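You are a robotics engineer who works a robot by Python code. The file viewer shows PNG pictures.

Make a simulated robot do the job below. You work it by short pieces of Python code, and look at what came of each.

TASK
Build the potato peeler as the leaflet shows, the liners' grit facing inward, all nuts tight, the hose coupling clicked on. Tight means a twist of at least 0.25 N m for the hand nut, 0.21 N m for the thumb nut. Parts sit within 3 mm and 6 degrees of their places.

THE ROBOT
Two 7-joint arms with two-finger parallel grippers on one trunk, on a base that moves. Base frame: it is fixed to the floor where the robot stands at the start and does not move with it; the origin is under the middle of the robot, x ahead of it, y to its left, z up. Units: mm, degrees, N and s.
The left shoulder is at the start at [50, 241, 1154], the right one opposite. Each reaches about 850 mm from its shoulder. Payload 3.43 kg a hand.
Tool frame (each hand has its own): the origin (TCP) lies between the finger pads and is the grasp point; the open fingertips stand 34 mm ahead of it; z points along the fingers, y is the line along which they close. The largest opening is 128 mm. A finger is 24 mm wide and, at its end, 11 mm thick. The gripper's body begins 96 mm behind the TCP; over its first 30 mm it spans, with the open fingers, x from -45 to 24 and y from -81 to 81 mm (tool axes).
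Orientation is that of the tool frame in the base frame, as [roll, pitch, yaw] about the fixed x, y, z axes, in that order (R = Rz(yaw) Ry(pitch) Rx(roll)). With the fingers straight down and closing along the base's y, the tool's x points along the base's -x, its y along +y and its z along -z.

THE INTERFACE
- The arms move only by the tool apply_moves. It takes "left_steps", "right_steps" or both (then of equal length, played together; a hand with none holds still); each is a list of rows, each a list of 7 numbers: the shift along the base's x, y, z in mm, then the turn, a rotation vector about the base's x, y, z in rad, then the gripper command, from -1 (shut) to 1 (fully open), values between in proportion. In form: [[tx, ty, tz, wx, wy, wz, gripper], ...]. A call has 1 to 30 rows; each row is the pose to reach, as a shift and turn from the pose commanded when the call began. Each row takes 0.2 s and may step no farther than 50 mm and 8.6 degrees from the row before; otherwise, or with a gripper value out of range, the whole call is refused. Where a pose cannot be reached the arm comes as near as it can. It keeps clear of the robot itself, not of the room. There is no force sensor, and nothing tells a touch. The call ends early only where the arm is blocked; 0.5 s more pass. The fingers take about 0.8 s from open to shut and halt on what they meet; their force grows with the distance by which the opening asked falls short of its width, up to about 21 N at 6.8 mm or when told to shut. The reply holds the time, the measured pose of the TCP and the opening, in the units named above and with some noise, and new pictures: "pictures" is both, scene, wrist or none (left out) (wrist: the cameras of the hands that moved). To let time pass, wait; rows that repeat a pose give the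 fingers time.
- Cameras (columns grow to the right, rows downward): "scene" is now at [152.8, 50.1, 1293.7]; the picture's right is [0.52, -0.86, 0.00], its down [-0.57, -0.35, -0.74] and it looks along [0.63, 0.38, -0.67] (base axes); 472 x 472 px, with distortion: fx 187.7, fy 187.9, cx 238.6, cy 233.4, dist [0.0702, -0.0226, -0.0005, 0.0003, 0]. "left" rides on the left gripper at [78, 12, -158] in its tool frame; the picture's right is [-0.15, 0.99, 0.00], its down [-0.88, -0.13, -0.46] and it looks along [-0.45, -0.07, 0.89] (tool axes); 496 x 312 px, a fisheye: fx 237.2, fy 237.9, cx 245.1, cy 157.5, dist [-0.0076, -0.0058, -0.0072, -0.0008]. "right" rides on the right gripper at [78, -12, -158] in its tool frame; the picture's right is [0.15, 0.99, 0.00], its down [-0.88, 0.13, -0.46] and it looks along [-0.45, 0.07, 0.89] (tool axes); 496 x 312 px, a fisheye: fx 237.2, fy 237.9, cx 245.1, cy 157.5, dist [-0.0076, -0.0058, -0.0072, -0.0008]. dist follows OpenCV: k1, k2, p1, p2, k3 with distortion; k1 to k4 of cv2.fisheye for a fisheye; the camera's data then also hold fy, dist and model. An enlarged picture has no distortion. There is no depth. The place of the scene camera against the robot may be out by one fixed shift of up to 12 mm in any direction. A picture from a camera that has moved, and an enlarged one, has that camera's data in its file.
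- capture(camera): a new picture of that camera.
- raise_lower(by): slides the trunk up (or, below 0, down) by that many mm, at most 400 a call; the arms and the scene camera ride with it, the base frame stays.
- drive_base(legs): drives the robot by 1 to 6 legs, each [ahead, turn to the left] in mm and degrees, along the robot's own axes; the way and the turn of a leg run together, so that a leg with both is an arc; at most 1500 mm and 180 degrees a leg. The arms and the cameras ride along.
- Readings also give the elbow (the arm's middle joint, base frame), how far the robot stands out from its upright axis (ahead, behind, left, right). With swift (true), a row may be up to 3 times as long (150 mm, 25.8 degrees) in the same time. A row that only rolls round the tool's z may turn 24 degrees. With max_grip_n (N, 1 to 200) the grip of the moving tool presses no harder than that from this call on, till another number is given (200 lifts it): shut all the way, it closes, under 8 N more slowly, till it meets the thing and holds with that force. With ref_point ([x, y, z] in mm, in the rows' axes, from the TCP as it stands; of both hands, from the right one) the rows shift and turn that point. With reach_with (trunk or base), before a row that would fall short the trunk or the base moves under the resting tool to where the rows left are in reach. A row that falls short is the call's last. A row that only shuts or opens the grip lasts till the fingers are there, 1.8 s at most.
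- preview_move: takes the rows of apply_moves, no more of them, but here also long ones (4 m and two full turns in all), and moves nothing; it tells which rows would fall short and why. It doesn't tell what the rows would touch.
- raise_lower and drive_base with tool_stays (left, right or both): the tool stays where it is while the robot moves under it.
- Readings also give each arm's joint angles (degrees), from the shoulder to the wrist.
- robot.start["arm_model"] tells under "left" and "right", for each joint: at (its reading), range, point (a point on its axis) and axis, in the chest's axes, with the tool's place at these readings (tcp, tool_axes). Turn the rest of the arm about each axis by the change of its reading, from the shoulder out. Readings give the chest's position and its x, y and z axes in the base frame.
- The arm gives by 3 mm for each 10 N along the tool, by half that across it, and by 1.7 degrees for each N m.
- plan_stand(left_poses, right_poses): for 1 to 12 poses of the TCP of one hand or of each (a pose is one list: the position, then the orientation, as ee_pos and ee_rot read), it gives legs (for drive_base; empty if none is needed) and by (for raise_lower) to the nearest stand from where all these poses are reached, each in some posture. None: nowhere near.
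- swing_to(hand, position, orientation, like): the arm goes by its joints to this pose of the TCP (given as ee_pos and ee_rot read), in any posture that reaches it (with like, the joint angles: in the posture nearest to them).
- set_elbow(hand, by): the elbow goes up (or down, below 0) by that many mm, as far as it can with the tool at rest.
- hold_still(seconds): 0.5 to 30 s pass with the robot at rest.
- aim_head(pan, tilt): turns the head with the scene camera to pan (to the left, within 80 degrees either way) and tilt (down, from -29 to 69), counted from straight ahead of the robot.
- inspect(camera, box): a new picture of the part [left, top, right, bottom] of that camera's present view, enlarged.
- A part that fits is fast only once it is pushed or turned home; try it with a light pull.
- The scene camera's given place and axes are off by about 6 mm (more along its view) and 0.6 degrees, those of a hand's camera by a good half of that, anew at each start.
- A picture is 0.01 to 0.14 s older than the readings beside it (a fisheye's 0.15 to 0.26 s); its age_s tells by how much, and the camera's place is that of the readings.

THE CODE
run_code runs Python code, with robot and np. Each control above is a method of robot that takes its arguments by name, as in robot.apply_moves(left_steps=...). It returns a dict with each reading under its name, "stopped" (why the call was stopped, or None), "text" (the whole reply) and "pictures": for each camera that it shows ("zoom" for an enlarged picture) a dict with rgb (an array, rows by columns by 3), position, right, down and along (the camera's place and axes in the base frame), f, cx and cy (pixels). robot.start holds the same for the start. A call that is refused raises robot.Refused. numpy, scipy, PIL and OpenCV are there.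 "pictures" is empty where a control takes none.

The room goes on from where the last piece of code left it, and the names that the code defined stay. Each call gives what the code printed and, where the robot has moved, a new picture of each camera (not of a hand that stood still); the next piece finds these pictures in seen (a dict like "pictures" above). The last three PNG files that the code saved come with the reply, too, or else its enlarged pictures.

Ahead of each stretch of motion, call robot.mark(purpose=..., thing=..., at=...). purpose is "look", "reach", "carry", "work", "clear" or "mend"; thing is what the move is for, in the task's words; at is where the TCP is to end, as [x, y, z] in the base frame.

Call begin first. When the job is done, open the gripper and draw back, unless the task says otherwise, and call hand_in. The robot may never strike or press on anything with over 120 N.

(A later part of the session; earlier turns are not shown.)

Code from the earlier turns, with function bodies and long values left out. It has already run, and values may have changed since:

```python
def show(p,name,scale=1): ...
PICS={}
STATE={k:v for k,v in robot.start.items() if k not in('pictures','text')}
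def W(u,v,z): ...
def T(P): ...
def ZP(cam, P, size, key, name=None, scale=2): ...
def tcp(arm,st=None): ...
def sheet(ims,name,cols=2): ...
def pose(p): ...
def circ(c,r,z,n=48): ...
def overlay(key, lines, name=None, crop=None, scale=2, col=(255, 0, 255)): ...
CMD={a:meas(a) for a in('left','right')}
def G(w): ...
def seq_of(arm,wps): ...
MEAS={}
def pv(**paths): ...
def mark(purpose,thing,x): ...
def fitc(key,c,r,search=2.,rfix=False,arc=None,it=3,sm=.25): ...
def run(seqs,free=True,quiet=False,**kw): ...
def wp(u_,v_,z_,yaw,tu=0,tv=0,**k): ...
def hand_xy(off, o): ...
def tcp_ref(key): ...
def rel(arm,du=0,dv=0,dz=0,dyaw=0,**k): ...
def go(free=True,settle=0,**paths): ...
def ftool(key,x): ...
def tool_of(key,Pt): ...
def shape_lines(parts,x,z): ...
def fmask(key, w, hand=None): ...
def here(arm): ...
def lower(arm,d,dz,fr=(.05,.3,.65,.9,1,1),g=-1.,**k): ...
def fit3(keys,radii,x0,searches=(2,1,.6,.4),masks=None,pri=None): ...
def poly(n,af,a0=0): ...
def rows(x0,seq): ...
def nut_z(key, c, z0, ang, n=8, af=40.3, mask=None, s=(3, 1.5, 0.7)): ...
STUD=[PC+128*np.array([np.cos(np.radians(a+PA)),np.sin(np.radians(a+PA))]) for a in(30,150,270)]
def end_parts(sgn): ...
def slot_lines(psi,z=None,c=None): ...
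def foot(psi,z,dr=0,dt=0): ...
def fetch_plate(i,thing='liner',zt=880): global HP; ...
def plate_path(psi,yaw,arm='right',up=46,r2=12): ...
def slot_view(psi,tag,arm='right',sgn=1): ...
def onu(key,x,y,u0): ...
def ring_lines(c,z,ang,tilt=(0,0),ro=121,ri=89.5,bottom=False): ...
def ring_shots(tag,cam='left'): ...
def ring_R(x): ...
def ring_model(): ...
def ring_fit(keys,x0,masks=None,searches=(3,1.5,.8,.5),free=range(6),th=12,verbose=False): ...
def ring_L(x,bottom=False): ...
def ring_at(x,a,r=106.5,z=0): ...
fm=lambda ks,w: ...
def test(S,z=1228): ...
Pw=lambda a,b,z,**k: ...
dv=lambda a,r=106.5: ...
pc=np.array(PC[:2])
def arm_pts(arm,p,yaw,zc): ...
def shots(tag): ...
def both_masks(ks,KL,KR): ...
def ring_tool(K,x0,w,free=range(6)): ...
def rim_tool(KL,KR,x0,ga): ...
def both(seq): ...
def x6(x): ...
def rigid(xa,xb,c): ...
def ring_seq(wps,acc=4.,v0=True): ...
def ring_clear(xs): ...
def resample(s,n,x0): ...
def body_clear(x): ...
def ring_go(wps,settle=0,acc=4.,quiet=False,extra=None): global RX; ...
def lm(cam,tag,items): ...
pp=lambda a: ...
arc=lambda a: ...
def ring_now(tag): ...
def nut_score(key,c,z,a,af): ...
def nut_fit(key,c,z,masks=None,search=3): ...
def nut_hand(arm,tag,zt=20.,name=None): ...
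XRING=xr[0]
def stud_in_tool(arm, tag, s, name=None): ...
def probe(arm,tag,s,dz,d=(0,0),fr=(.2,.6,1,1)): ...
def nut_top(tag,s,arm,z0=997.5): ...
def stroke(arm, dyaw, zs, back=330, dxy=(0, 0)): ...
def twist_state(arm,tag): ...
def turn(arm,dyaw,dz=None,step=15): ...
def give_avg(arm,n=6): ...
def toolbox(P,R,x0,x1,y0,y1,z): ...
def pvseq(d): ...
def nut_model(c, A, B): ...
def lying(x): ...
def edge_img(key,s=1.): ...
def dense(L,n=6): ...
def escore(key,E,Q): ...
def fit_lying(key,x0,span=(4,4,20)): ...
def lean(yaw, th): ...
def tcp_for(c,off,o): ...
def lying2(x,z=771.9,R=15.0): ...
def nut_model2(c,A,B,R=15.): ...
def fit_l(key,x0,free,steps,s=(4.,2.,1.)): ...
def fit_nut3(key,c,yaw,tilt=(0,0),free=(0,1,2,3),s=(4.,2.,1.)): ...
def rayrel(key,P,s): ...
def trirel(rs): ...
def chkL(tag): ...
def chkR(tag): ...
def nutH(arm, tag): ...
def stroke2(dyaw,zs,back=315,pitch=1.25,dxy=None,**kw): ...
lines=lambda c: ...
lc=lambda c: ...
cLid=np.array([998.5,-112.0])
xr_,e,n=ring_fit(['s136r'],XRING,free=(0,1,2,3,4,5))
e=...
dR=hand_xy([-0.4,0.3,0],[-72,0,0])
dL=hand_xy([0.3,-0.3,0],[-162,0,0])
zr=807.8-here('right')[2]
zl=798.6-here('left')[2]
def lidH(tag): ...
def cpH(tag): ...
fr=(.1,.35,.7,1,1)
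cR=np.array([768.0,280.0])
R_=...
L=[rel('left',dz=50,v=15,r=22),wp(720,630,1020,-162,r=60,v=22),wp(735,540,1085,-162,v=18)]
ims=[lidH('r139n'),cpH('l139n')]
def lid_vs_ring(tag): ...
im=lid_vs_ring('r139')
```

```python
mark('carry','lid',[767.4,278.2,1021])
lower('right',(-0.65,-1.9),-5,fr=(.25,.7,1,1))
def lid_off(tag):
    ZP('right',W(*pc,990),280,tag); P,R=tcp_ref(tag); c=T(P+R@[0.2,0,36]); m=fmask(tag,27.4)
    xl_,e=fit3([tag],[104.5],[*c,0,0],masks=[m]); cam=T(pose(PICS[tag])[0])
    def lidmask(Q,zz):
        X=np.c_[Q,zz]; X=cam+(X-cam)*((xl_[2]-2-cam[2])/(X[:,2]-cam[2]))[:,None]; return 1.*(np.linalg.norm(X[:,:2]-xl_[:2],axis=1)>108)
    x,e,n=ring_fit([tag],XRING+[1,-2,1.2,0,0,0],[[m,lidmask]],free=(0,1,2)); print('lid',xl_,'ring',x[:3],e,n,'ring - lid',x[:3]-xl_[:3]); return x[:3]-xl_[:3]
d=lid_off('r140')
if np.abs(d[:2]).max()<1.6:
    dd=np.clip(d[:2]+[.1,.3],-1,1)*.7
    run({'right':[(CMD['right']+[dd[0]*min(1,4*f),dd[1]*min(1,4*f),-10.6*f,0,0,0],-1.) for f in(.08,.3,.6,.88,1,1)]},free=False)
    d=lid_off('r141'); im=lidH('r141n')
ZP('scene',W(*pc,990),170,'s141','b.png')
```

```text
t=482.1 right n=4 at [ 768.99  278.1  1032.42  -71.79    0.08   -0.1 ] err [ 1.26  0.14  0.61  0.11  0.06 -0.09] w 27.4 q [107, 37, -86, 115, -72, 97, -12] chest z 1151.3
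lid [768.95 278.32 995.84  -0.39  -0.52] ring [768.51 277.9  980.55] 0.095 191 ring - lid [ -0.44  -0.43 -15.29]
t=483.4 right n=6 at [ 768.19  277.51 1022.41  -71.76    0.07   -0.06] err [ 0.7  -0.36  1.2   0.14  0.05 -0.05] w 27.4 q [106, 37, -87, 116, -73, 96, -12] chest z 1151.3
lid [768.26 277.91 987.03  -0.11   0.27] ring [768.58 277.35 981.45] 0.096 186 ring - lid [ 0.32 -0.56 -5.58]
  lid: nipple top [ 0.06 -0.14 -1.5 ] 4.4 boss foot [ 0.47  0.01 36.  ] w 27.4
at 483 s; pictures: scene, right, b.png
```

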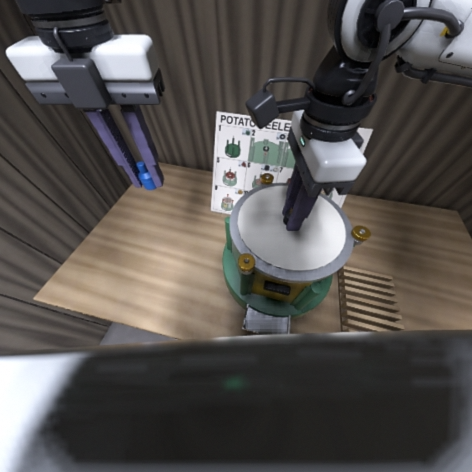

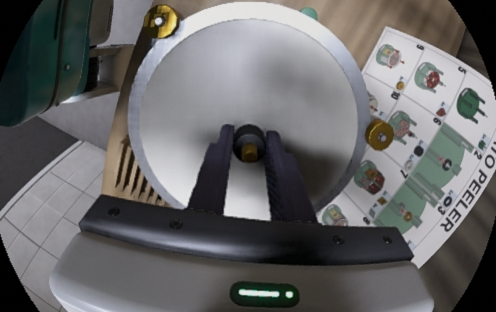

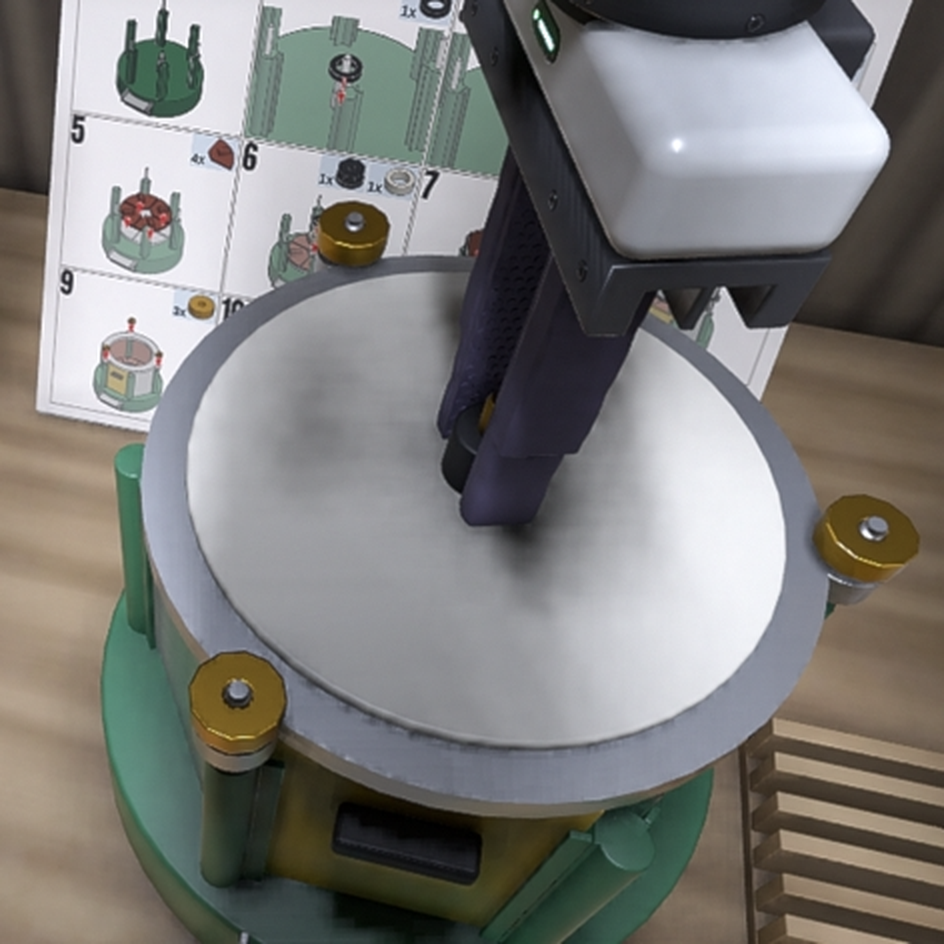

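```python
mark('clear','lid',[740,-40,1100])
run({'right':[(CMD['right']+[0,0,-0.6,0,0,0],-1.),(CMD['right']+[0,0,-0.6,0,0,0],G(50))]},free=False)
ZP('right',W(*pc,1020),60,'r142')
cn,rn,en=fitc('r142',ftool('r142',[0,0,-1.2]),4.5,3.); print('nipple top (right camera)',cn,rn)
R_=[rel('right',dz=50,g=G(50),r=25),wp(760,150,1100,-60,r=60),wp(740,-40,1100,-45)]
# nipple top near z 1024 in the arm's frame; the coupling's mouth is 39 below the TCP
cN=np.array([767.3,279.0]); xN=tcp_for([*cN,0],[-.55,-.1,0],[-162,0,0])[:2]
L=[wp(755,380,1092,-162,r=50,v=26),wp(*xN,1090,-162,r=14,v=26),wp(*xN,1069,-162,v=10)]
sr=seq_of('right',R_); sl=[(CMD['left'].copy(),-1.)]*4+seq_of('left',L); sl+=sl[-1:]*2
for i in range(max(len(sl),len(sr))): print(i,np.round(sl[min(i,len(sl)-1)][0][:3]),np.round(sr[min(i,len(sr)-1)][0][:3]))
pvseq({'left':sl,'right':sr})
```

```text
t=484.3 right n=2 at [ 768.05  277.26 1020.43  -71.77    0.06   -0.07] err [ 0.56 -0.61 -0.18  0.13  0.04 -0.07] w 50.8 q [106, 38, -87, 116, -73, 96, -12] chest z 1151.3
nipple top (right camera) [ 768.6   276.95 1022.17] 4.687846166127113
0 [ 737.  541. 1085.] [ 770.  280. 1033.]
1 [ 737.  541. 1085.] [ 770.  279. 1057.]
2 [ 737.  541. 1085.] [ 769.  262. 1075.]
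3 [ 737.  541. 1085.] [ 767.  234. 1082.]
4 [ 738.  531. 1085.] [ 765.  192. 1091.]
5 [ 741.  508. 1086.] [ 761.  147. 1098.]
6 [ 744.  484. 1087.] [ 757.  102. 1101.]
7 [ 747.  460. 1088.] [ 752.   57. 1101.]
8 [ 750.  436. 1089.] [ 748.   17. 1101.]
9 [ 752.  412. 1090.] [ 745.  -12. 1101.]
10 [ 755.  388. 1091.] [ 743.  -30. 1101.]
11 [ 758.  364. 1091.] [ 742.  -38. 1101.]
12 [ 761.  340. 1091.] [ 742.  -38. 1101.]
13 [ 764.  316. 1090.] [ 742.  -38. 1101.]
14 [ 767.  295. 1090.] [ 742.  -38. 1101.]
15 [ 769.  282. 1086.] [ 742.  -38. 1101.]
16 [ 769.  280. 1075.] [ 742.  -38. 1101.]
17 [ 769.  280. 1069.] [ 742.  -38. 1101.]
18 [ 769.  280. 1069.] [ 742.  -38. 1101.]
19 [ 769.  280. 1069.] [ 742.  -38. 1101.]
right hand would fall short: row 10, 11, 12, 13, 14, 15, 16, 17, 18, 19, 20 (row 10: joint 1, 6 at its end (1 is at the shoulder); short by 30.0 mm and 2.0 degrees; another posture of the arm reaches the last pose; with reach_with the robot looks for a place from which the rows are in reach)
at 484 s; pictures: scene, right, 1929_zoom.png
```

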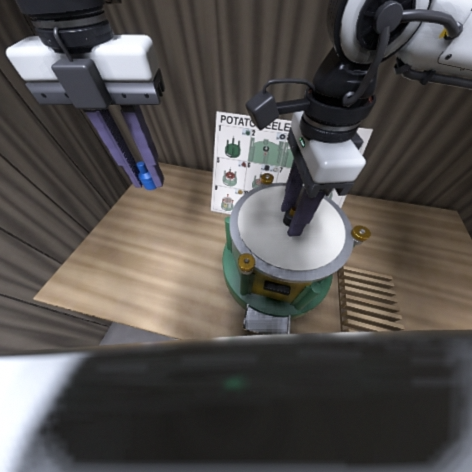

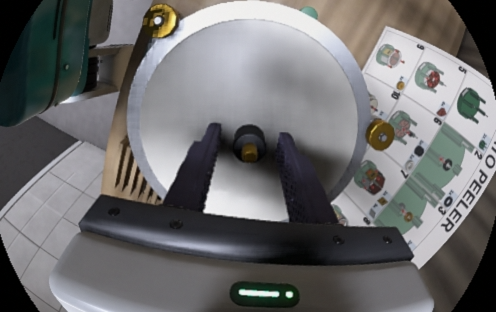

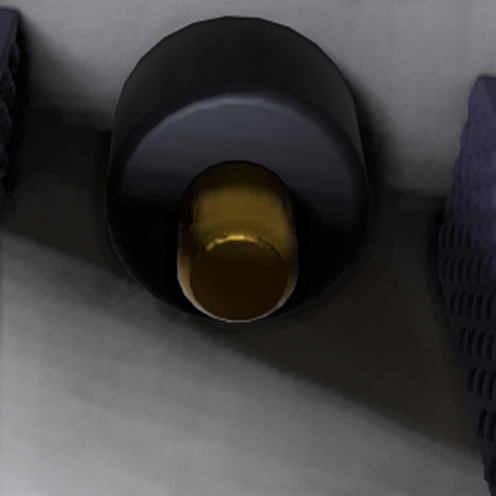

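```python
R_=[rel('right',dz=48,g=G(50),r=25),wp(820,160,1085,-35,r=60),wp(880,40,1075,10)]
L=[wp(755,380,1092,-162,r=50,v=26),wp(*xN,1090,-162,r=14,v=26),wp(*xN,1068,-162,v=10)]
sr=seq_of('right',R_); sl=[(CMD['left'].copy(),-1.)]*4+seq_of('left',L); sl+=sl[-1:]*2
print([round(float(np.linalg.norm(sl[min(i,len(sl)-1)][0][:2]-sr[min(i,len(sr)-1)][0][:2]))) for i in range(max(len(sl),len(sr)))])
r=robot.preview_move(left_steps=rows(CMD['left'],sl),right_steps=rows(CMD['right'],sr+sr[-1:]*(len(sl)-len(sr)))); print(r['text'])
if 'every row' in r['text']:
    mark('carry','hose coupling',[*xN,1068])
    run({'left':sl,'right':sr})
    im=cpH('l143n')
    ZP('scene',W(*cN,1025),50,'s143'); ZP('right',W(*cN,1025),60,'r143')
    sheet([im,overlay('s143',[],scale=1),overlay('r143',[],scale=1)],'a.png',3)
```

```text
[263, 264, 276, 293, 309, 314, 317, 318, 318, 318, 318, 316, 307, 294, 277, 265, 264, 264, 264, 264]
every row is in reach
t=488.4 left n=20 at [ 767.73  280.27 1067.69 -162.11   -0.06    0.06] err [-0.12  1.19 -0.31 -0.11 -0.06  0.06] w 23.4 q [112, -9, -85, 75, 110, -96, -93] chest z 1150.8
t=488.4 right n=20 at [ 879.97   39.47 1074.64    9.96   -0.01    0.02] err [-0.03 -0.53 -0.36 -0.04 -0.01  0.02] w 50.8 q [106, 69, -79, 101, -79, 114, -138] chest z 1150.8
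  coupling: top [-0.74 -0.04 -6.  ] 5.4 shoulder [-0.57 -0.03 15.  ] w 23.4
at 488 s; pictures: scene, right, left, a.png
```

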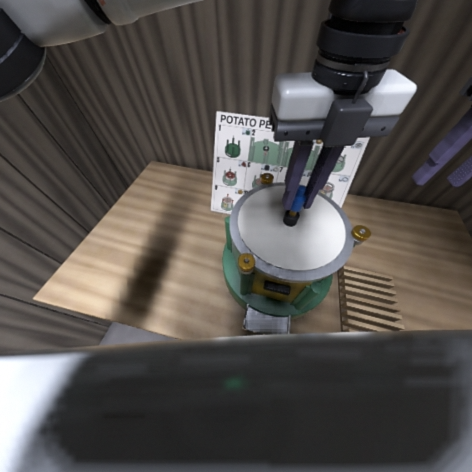

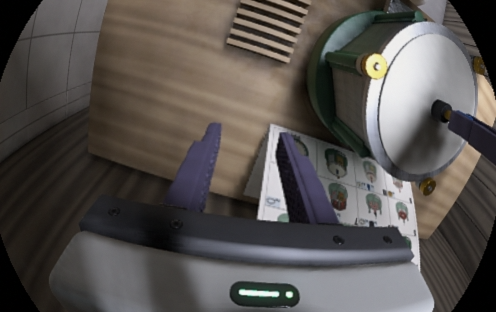

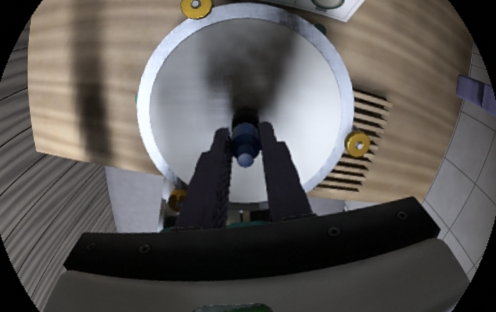

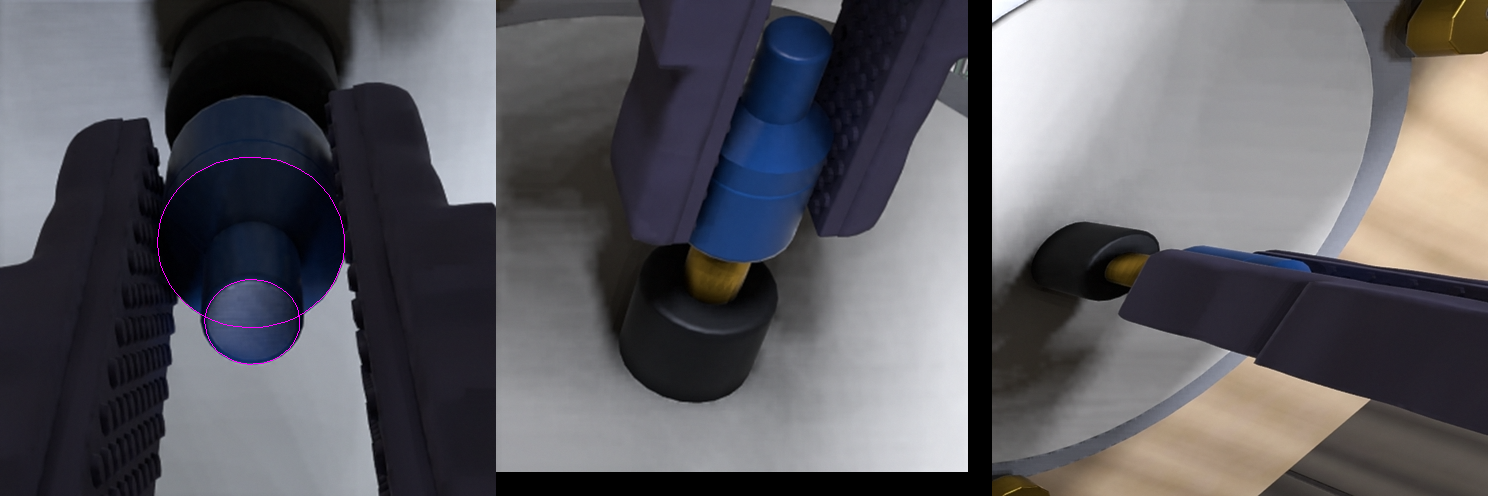

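```python
def lid_left(tag,name=None):
    ZP('left',W(*pc,990),260,tag); m=fmask(tag,23.4); xl_,e=fit3([tag],[104.5],[767.5,279,986,0,0],masks=[m],searches=(3,1.5,.8,.5)); o=tool_of(tag,xl_[:3])
    P,R=tcp('left'); ZP('left',P+R@[0,0,40],64,tag+'b'); ya=here('left')[3]+180; c=ftool(tag+'b',o)
    cb,rb,eb=fitc(tag+'b',c,13.9,2.5,rfix=True,arc=[(ya-65,ya+65)]); ob=tool_of(tag+'b',cb)
    cm,rm,em=fitc(tag+'b',ftool(tag+'b',[-.5,0,39]),11.85,2.,rfix=True,arc=[(ya-55,ya+55)]); om=tool_of(tag+'b',cm)
    print('lid rim',xl_,e,'in tool',o,'boss foot',ob,'mouth',om)
    if name: sheet([overlay(tag,[circ(xl_[:2],104.5,xl_[2])]),overlay(tag+'b',[circ(cb[:2],13.9,cb[2]),circ(cm[:2],11.85,cm[2])])],name,2)
    return o,ob,om
o,ob,om=lid_left('l144','a.png')
def scene_cp(tag,zb,name=None):
    # in the scene picture: boss foot, coupling's top, shoulder and mouth
    ZP('scene',W(*cN,1027),56,tag); cb,rb,eb=fitc(tag,[769.3,279,985.3],13.9,3.,rfix=True,arc=[(115,240)])
    ct,rt,et=fitc(tag,[cb[0],cb[1],zb+45],5.6,3.5); cm,rm,em=fitc(tag,[ct[0],ct[1],zb],11.85,2.,rfix=True,arc=[(150,250)])
    print('scene: boss foot',cb,'top',ct,round(rt,2),'mouth',cm)
    return overlay(tag,[circ(cb[:2],13.9,cb[2]),circ(cb[:2],13.9,cb[2]+20),circ(ct[:2],rt,ct[2]),circ(cm[:2],11.85,cm[2])],name),cb,ct,cm
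_=scene_cp('s144',1027.3,'b.png')
```

```text
lid rim [768.02 280.07 983.37  -0.04   0.9 ] 0.048202335865532575 in tool [-0.08  0.21 84.1 ] boss foot [ 0.34  0.71 84.1 ] mouth [-0.52  0.04 39.  ]
scene: boss foot [770.29 278.98 985.3 ] top [ 769.19  279.58 1072.3 ] 5.68 mouth [ 769.51  279.44 1027.3 ]
at 488 s; pictures: a.png, b.png
```

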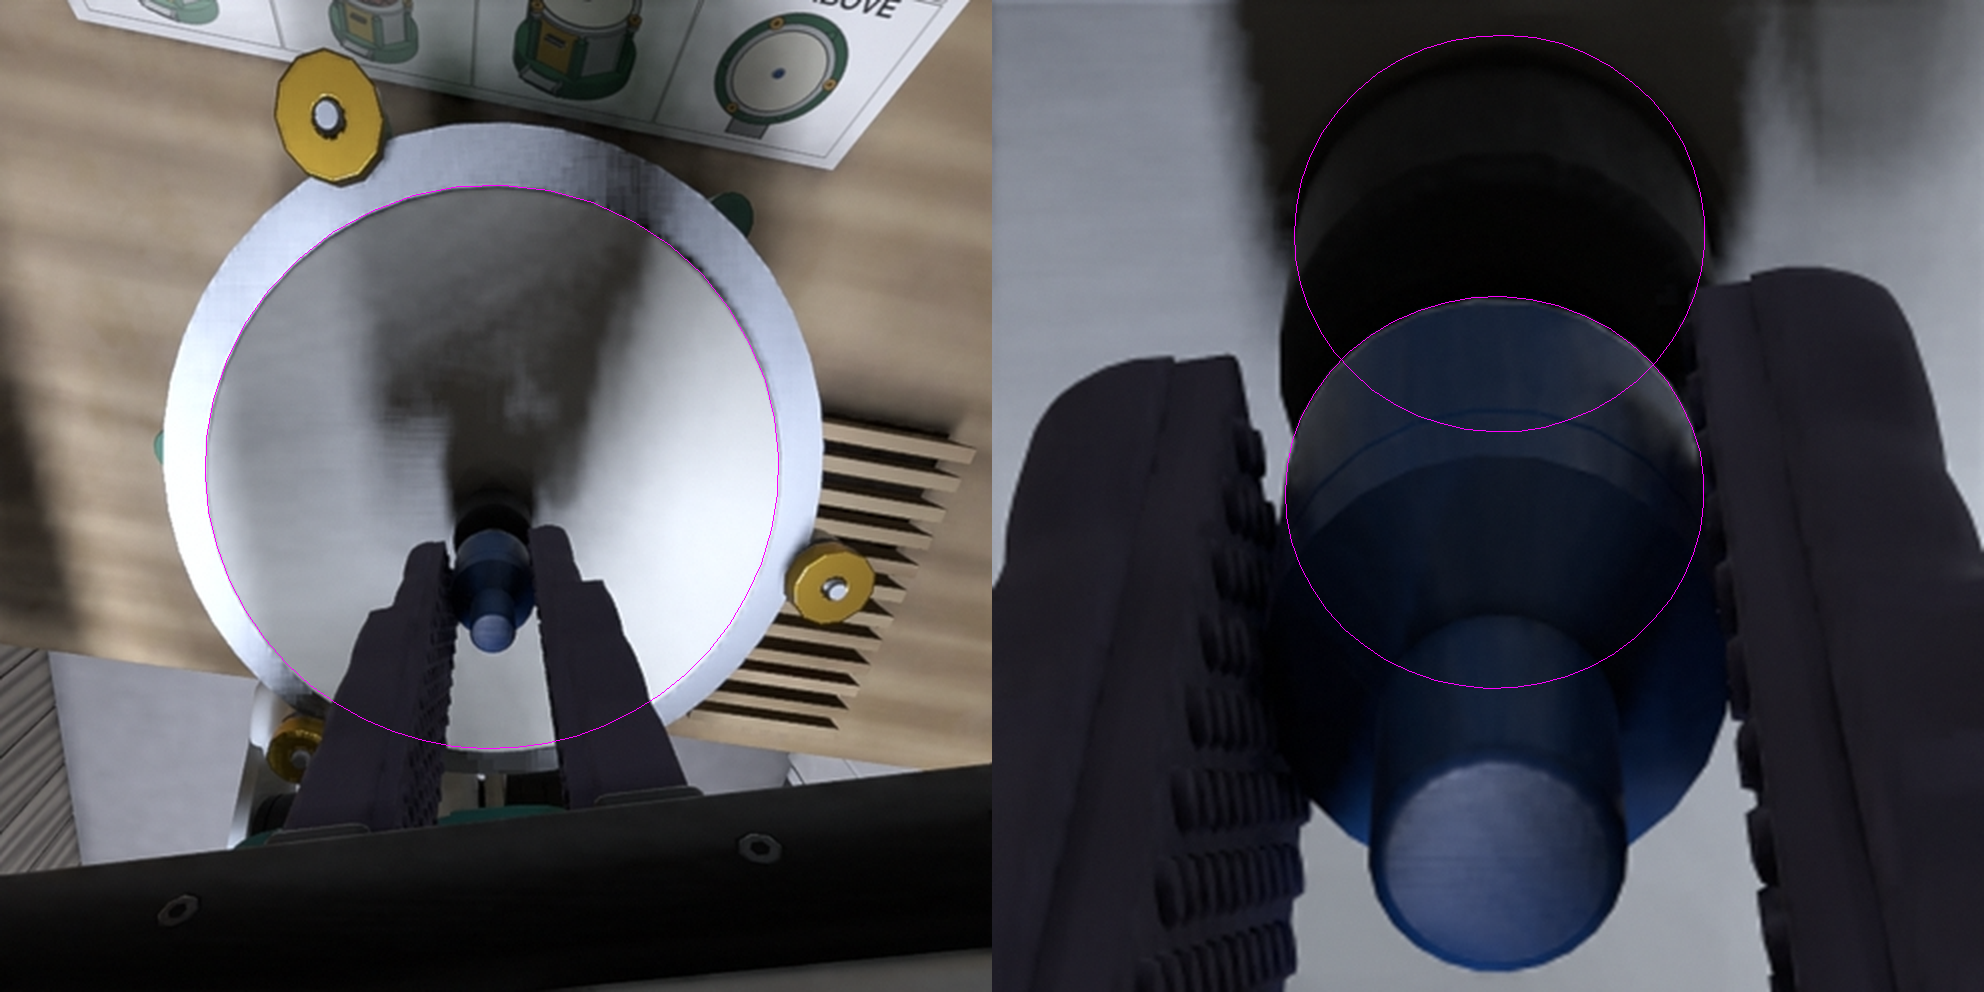

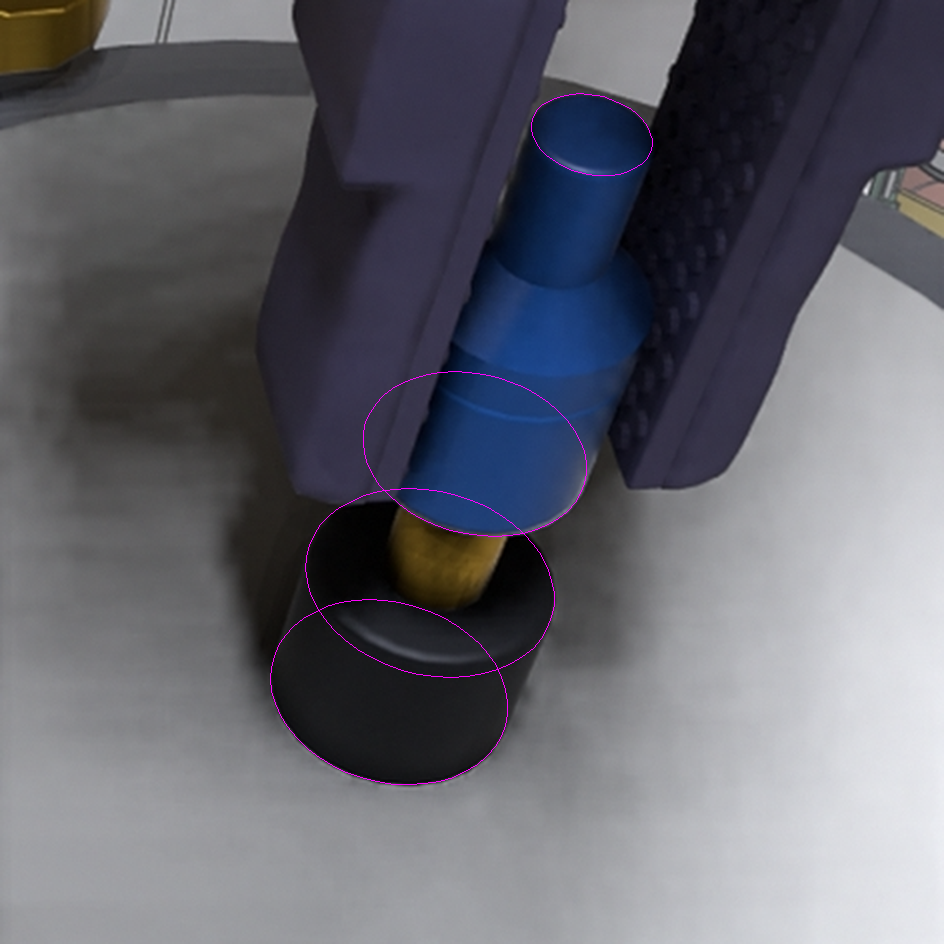

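```python
mark('work','hose coupling',[*xN,1054])
run({'left':[(CMD['left']+[.5*min(1,4*f),-.3*min(1,4*f),-14*f,0,0,0],-1.) for f in(.06,.2,.4,.62,.84,1,1)]},free=False)
im=cpH('l145n'); im2,cb,ct,cm=scene_cp('s145',1027.3-(1067.69-MEAS['left'][2]))
sheet([im.resize((944,944)),im2],'a.png',2)
```

```text
t=490.0 left n=7 at [ 768.14  279.53 1054.35 -162.09   -0.14    0.08] err [-0.16  0.16  0.5  -0.04 -0.11  0.05] w 23.4 q [111, -9, -87, 76, 111, -94, -93] chest z 1150.8
  coupling: top [-0.72 -0.08 -6.  ] 5.38 shoulder [-0.51 -0.05 15.  ] w 23.4
scene: boss foot [770.15 278.55 985.3 ] top [ 770.16  278.52 1058.96] 5.66 mouth [ 770.23  278.39 1013.96]
at 490 s; pictures: scene, left, a.png
```

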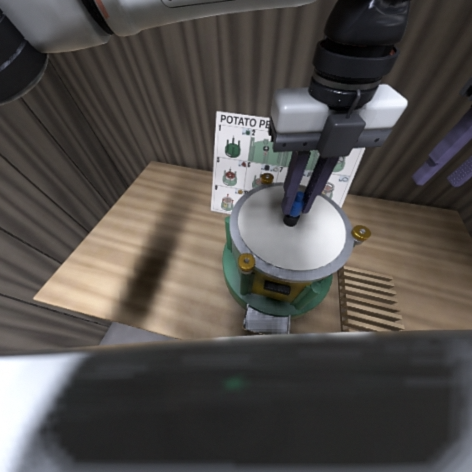

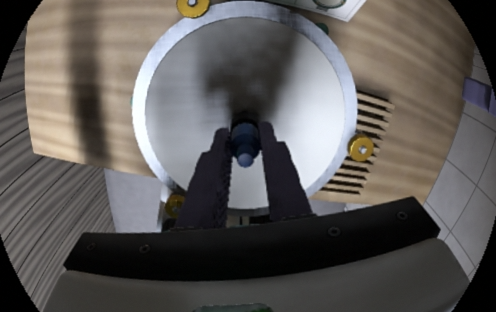

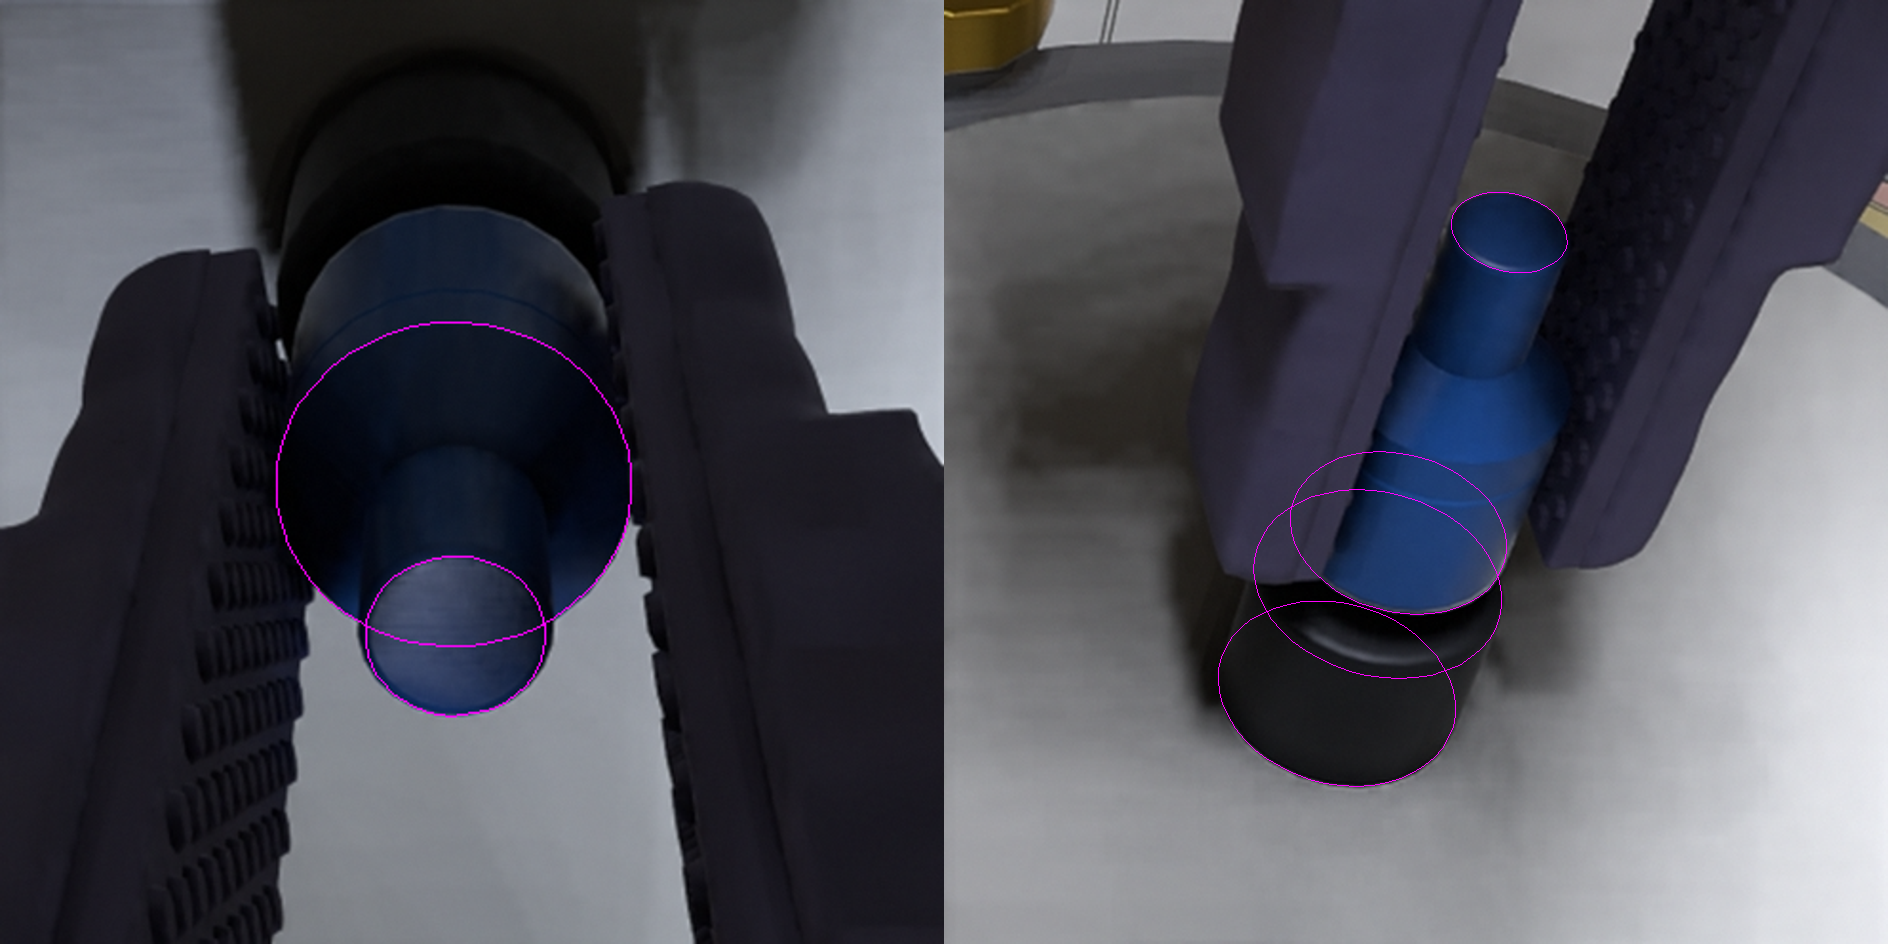

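```python
def cp_height(tag,ztop):
    ZP('scene',W(*cN,1020),56,tag); cam=T(pose(PICS[tag])[0])
    cb,rb,eb=fitc(tag,[770.15,278.55,985.3],13.9,3.,rfix=True,arc=[(115,240)]); ct,rt,et=fitc(tag,[770.15,278.55,ztop],5.6,4.5)
    def zon(c):
        d=c-cam; t=((np.array([770.15,278.55])-cam[:2])@d[:2])/(d[:2]@d[:2]); return cam[2]+t*d[2]
    zt,zb=zon(ct),zon(cb); print('  boss foot z %.1f, coupling top z %.1f, mouth above boss foot %.1f'%(zb,zt,zt-45-zb),'r',round(rt,2))
    return overlay(tag,[circ(cb[:2],13.9,cb[2]),circ(ct[:2],rt,ct[2])])
mark('work','hose coupling',[*xN,1043])
run({'left':[(CMD['left']+[0,0,-11*f,0,0,0],-1.) for f in(.12,.32,.55,.78,.94,1,1)]},free=False)
im=cpH('l146n'); im2=cp_height('s146',1058.96-(1054.35-MEAS['left'][2]))
ZP('right',W(*cN,1012),40,'r146')
sheet([im2,overlay('r146',[])],'a.png',2)
```

```text
t=491.4 left n=7 at [ 768.56  278.66 1047.38 -162.04   -0.2    -0.06] err [ 0.27 -0.71  4.54  0.01 -0.17 -0.09] w 23.4 q [110, -9, -88, 77, 110, -94, -92] chest z 1150.0
  coupling: top [-0.71 -0.06 -6.  ] 5.37 shoulder [-0.51 -0.05 15.  ] w 23.4
  boss foot z 985.2, coupling top z 1051.8, mouth above boss foot 21.6 r 5.65
at 491 s; pictures: scene, left, a.png
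```

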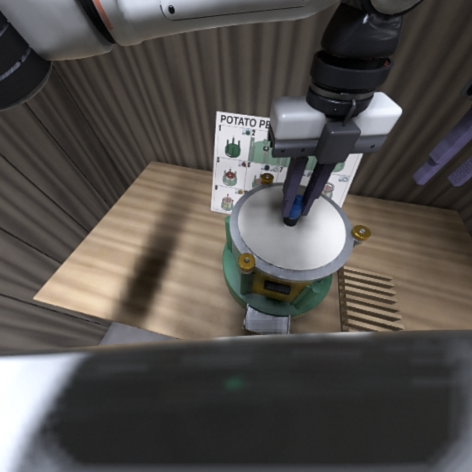

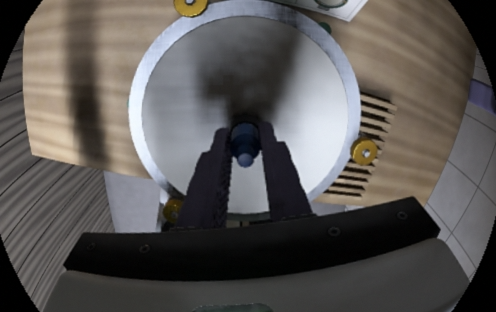

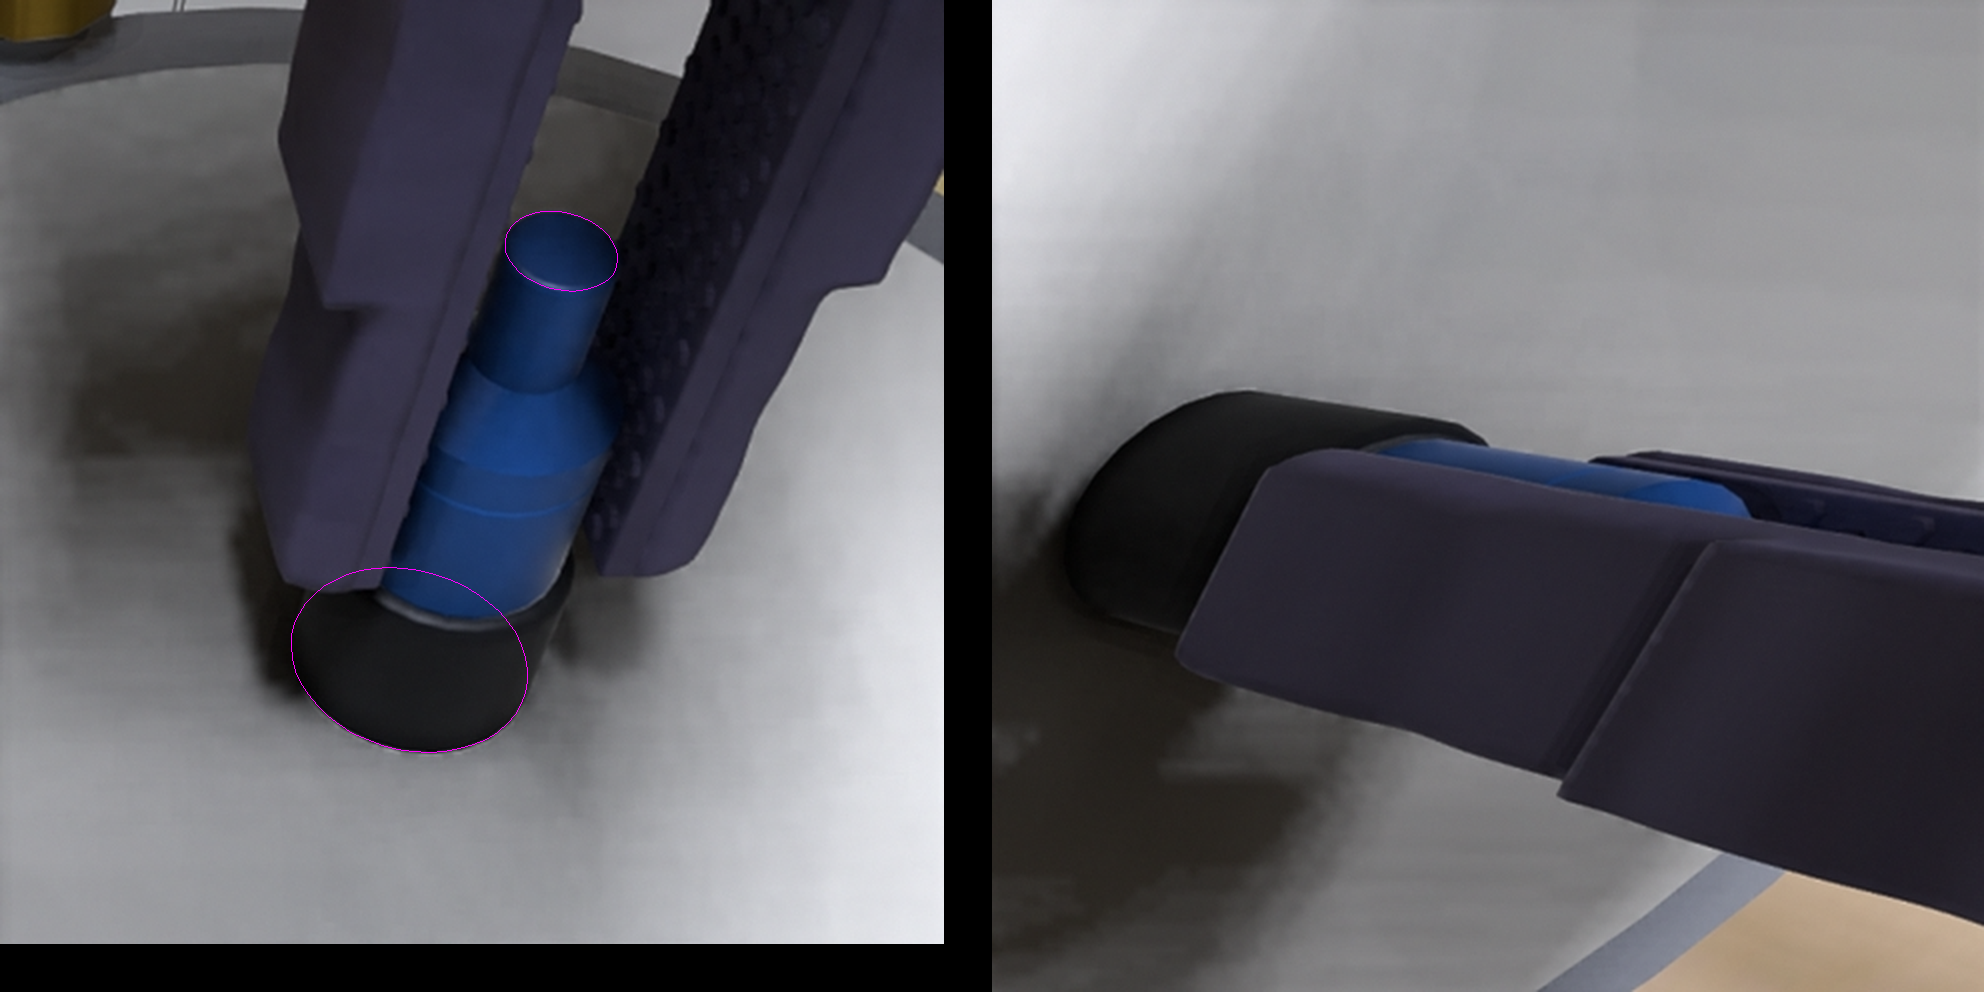

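```python
run({'left':[(CMD['left']+[0,0,-4*f,0,0,0],-1.) for f in(.3,.7,1,1)]},free=False)
im=cpH('l147n'); im2=cp_height('s147',1051.5)
sheet([im.resize((944,944)),im2],'a.png',2)
```

```text
t=492.3 left n=4 at [ 768.41  278.51 1046.56 -162.07   -0.17   -0.15] err [ 0.12 -0.86  7.72 -0.02 -0.15 -0.18] w 23.0 q [110, -9, -88, 77, 110, -94, -92] chest z 1150.0
  coupling: top [-0.9  -0.03 -6.  ] 5.4 shoulder [-0.76 -0.05 15.  ] w 23.0
  boss foot z 985.1, coupling top z 1051.7, mouth above boss foot 21.6 r 5.65
at 492 s; pictures: scene, a.png
```

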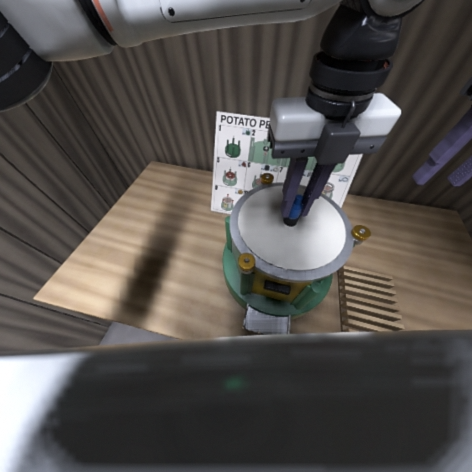

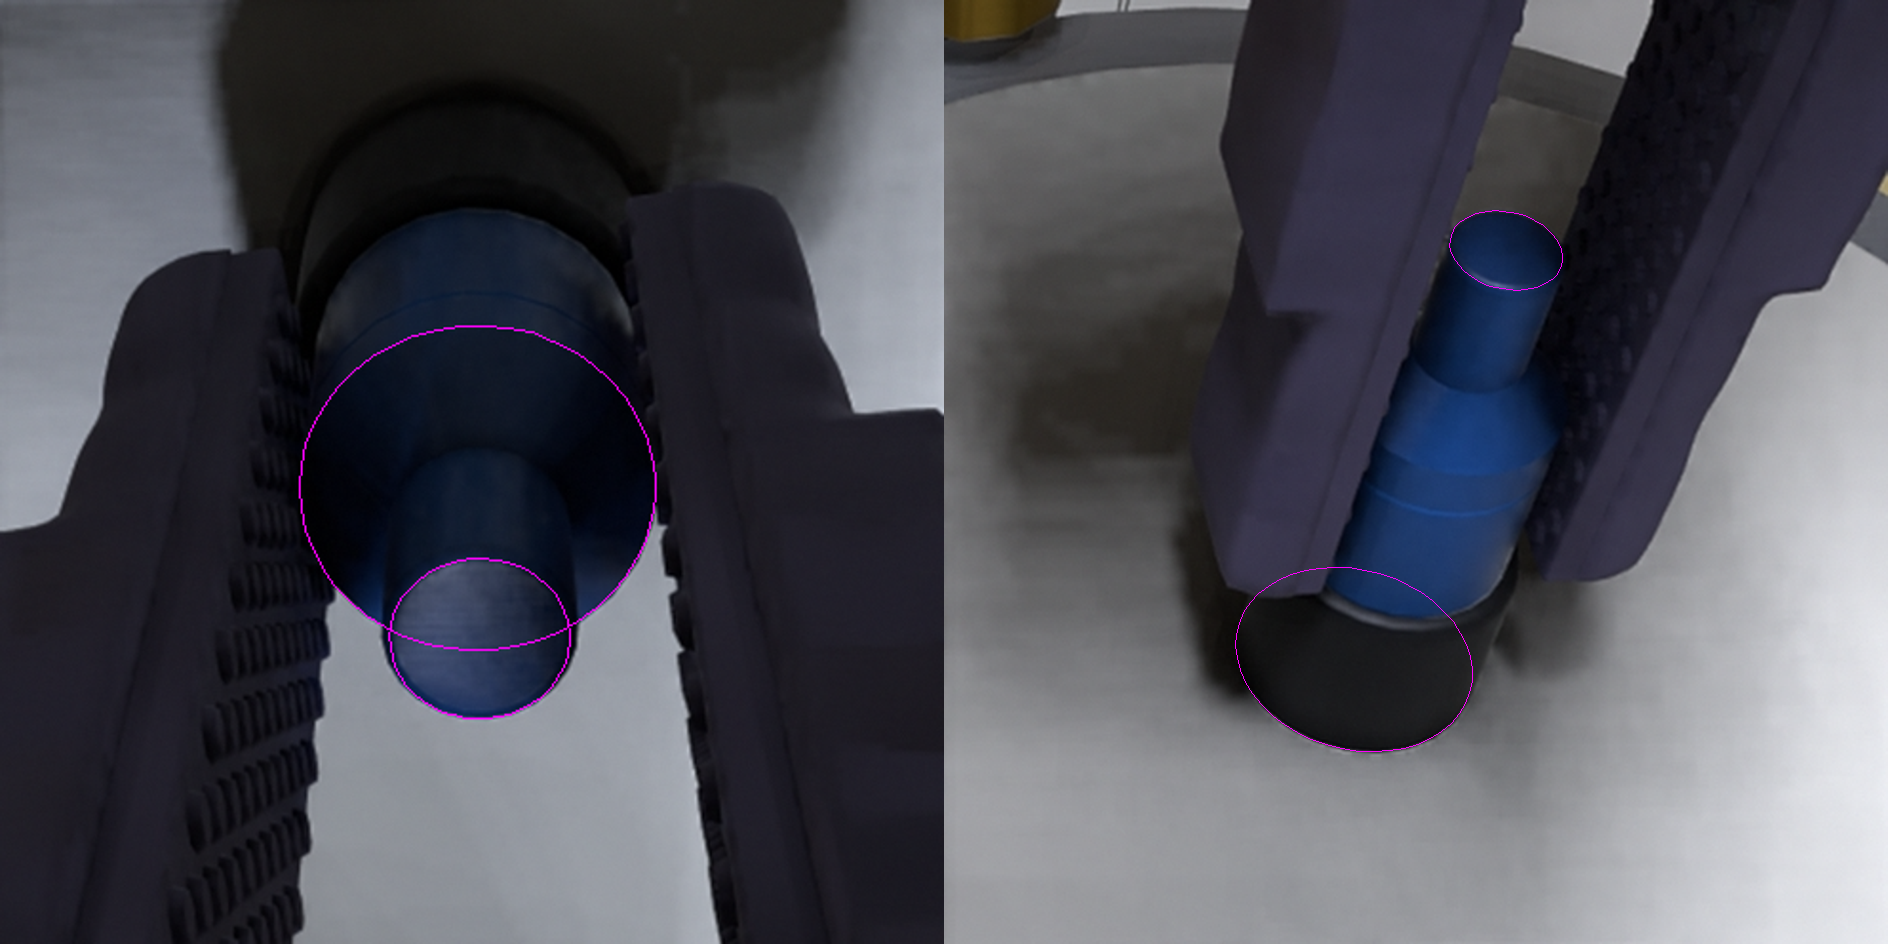

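```python
mark('work','hose coupling',[*xN,1049.6])
run({'left':[(CMD['left']+[0,0,10.8*f,0,0,0],-1.) for f in(.3,.6,.8,.93,1,1)]},free=False)
def cp_height2(tag,ztop,zfoot):
    ZP('scene',W(*cN,1020),56,tag); cam=T(pose(PICS[tag])[0])
    cb,rb,eb=fitc(tag,[770.15,278.55,zfoot],13.9,3.5,rfix=True,arc=[(115,240)]); ct,rt,et=fitc(tag,[770.15,278.55,ztop],5.6,4.5)
    def zon(c):
        d=c-cam; t=((np.array([770.15,278.55])-cam[:2])@d[:2])/(d[:2]@d[:2]); return cam[2]+t*d[2]
    zt,zb=zon(ct),zon(cb); print('  boss foot z %.1f, coupling top z %.1f, mouth above boss foot %.1f'%(zb,zt,zt-45-zb),'r',round(rt,2))
    return overlay(tag,[circ(cb[:2],13.9,cb[2]),circ(ct[:2],rt,ct[2])])
im=cpH('l148n'); im2=cp_height2('s148',1054.5,986.7)
ZP('right',W(*pc,990),130,'r148')
sheet([im2,overlay('r148',[])],'a.png',2)
```

```text
t=493.6 left n=6 at [ 770.04  278.27 1048.15 -162.12    0.03    0.14] err [ 1.75 -1.1  -1.49 -0.07  0.05  0.11] w 23.2 q [110, -9, -87, 76, 110, -94, -92] chest z 1150.3
  coupling: top [-1.13 -0.04 -6.  ] 5.41 shoulder [-0.99 -0.06 15.  ] w 23.2
  boss foot z 986.8, coupling top z 1053.5, mouth above boss foot 21.7 r 5.58
at 494 s; pictures: scene, a.png
```

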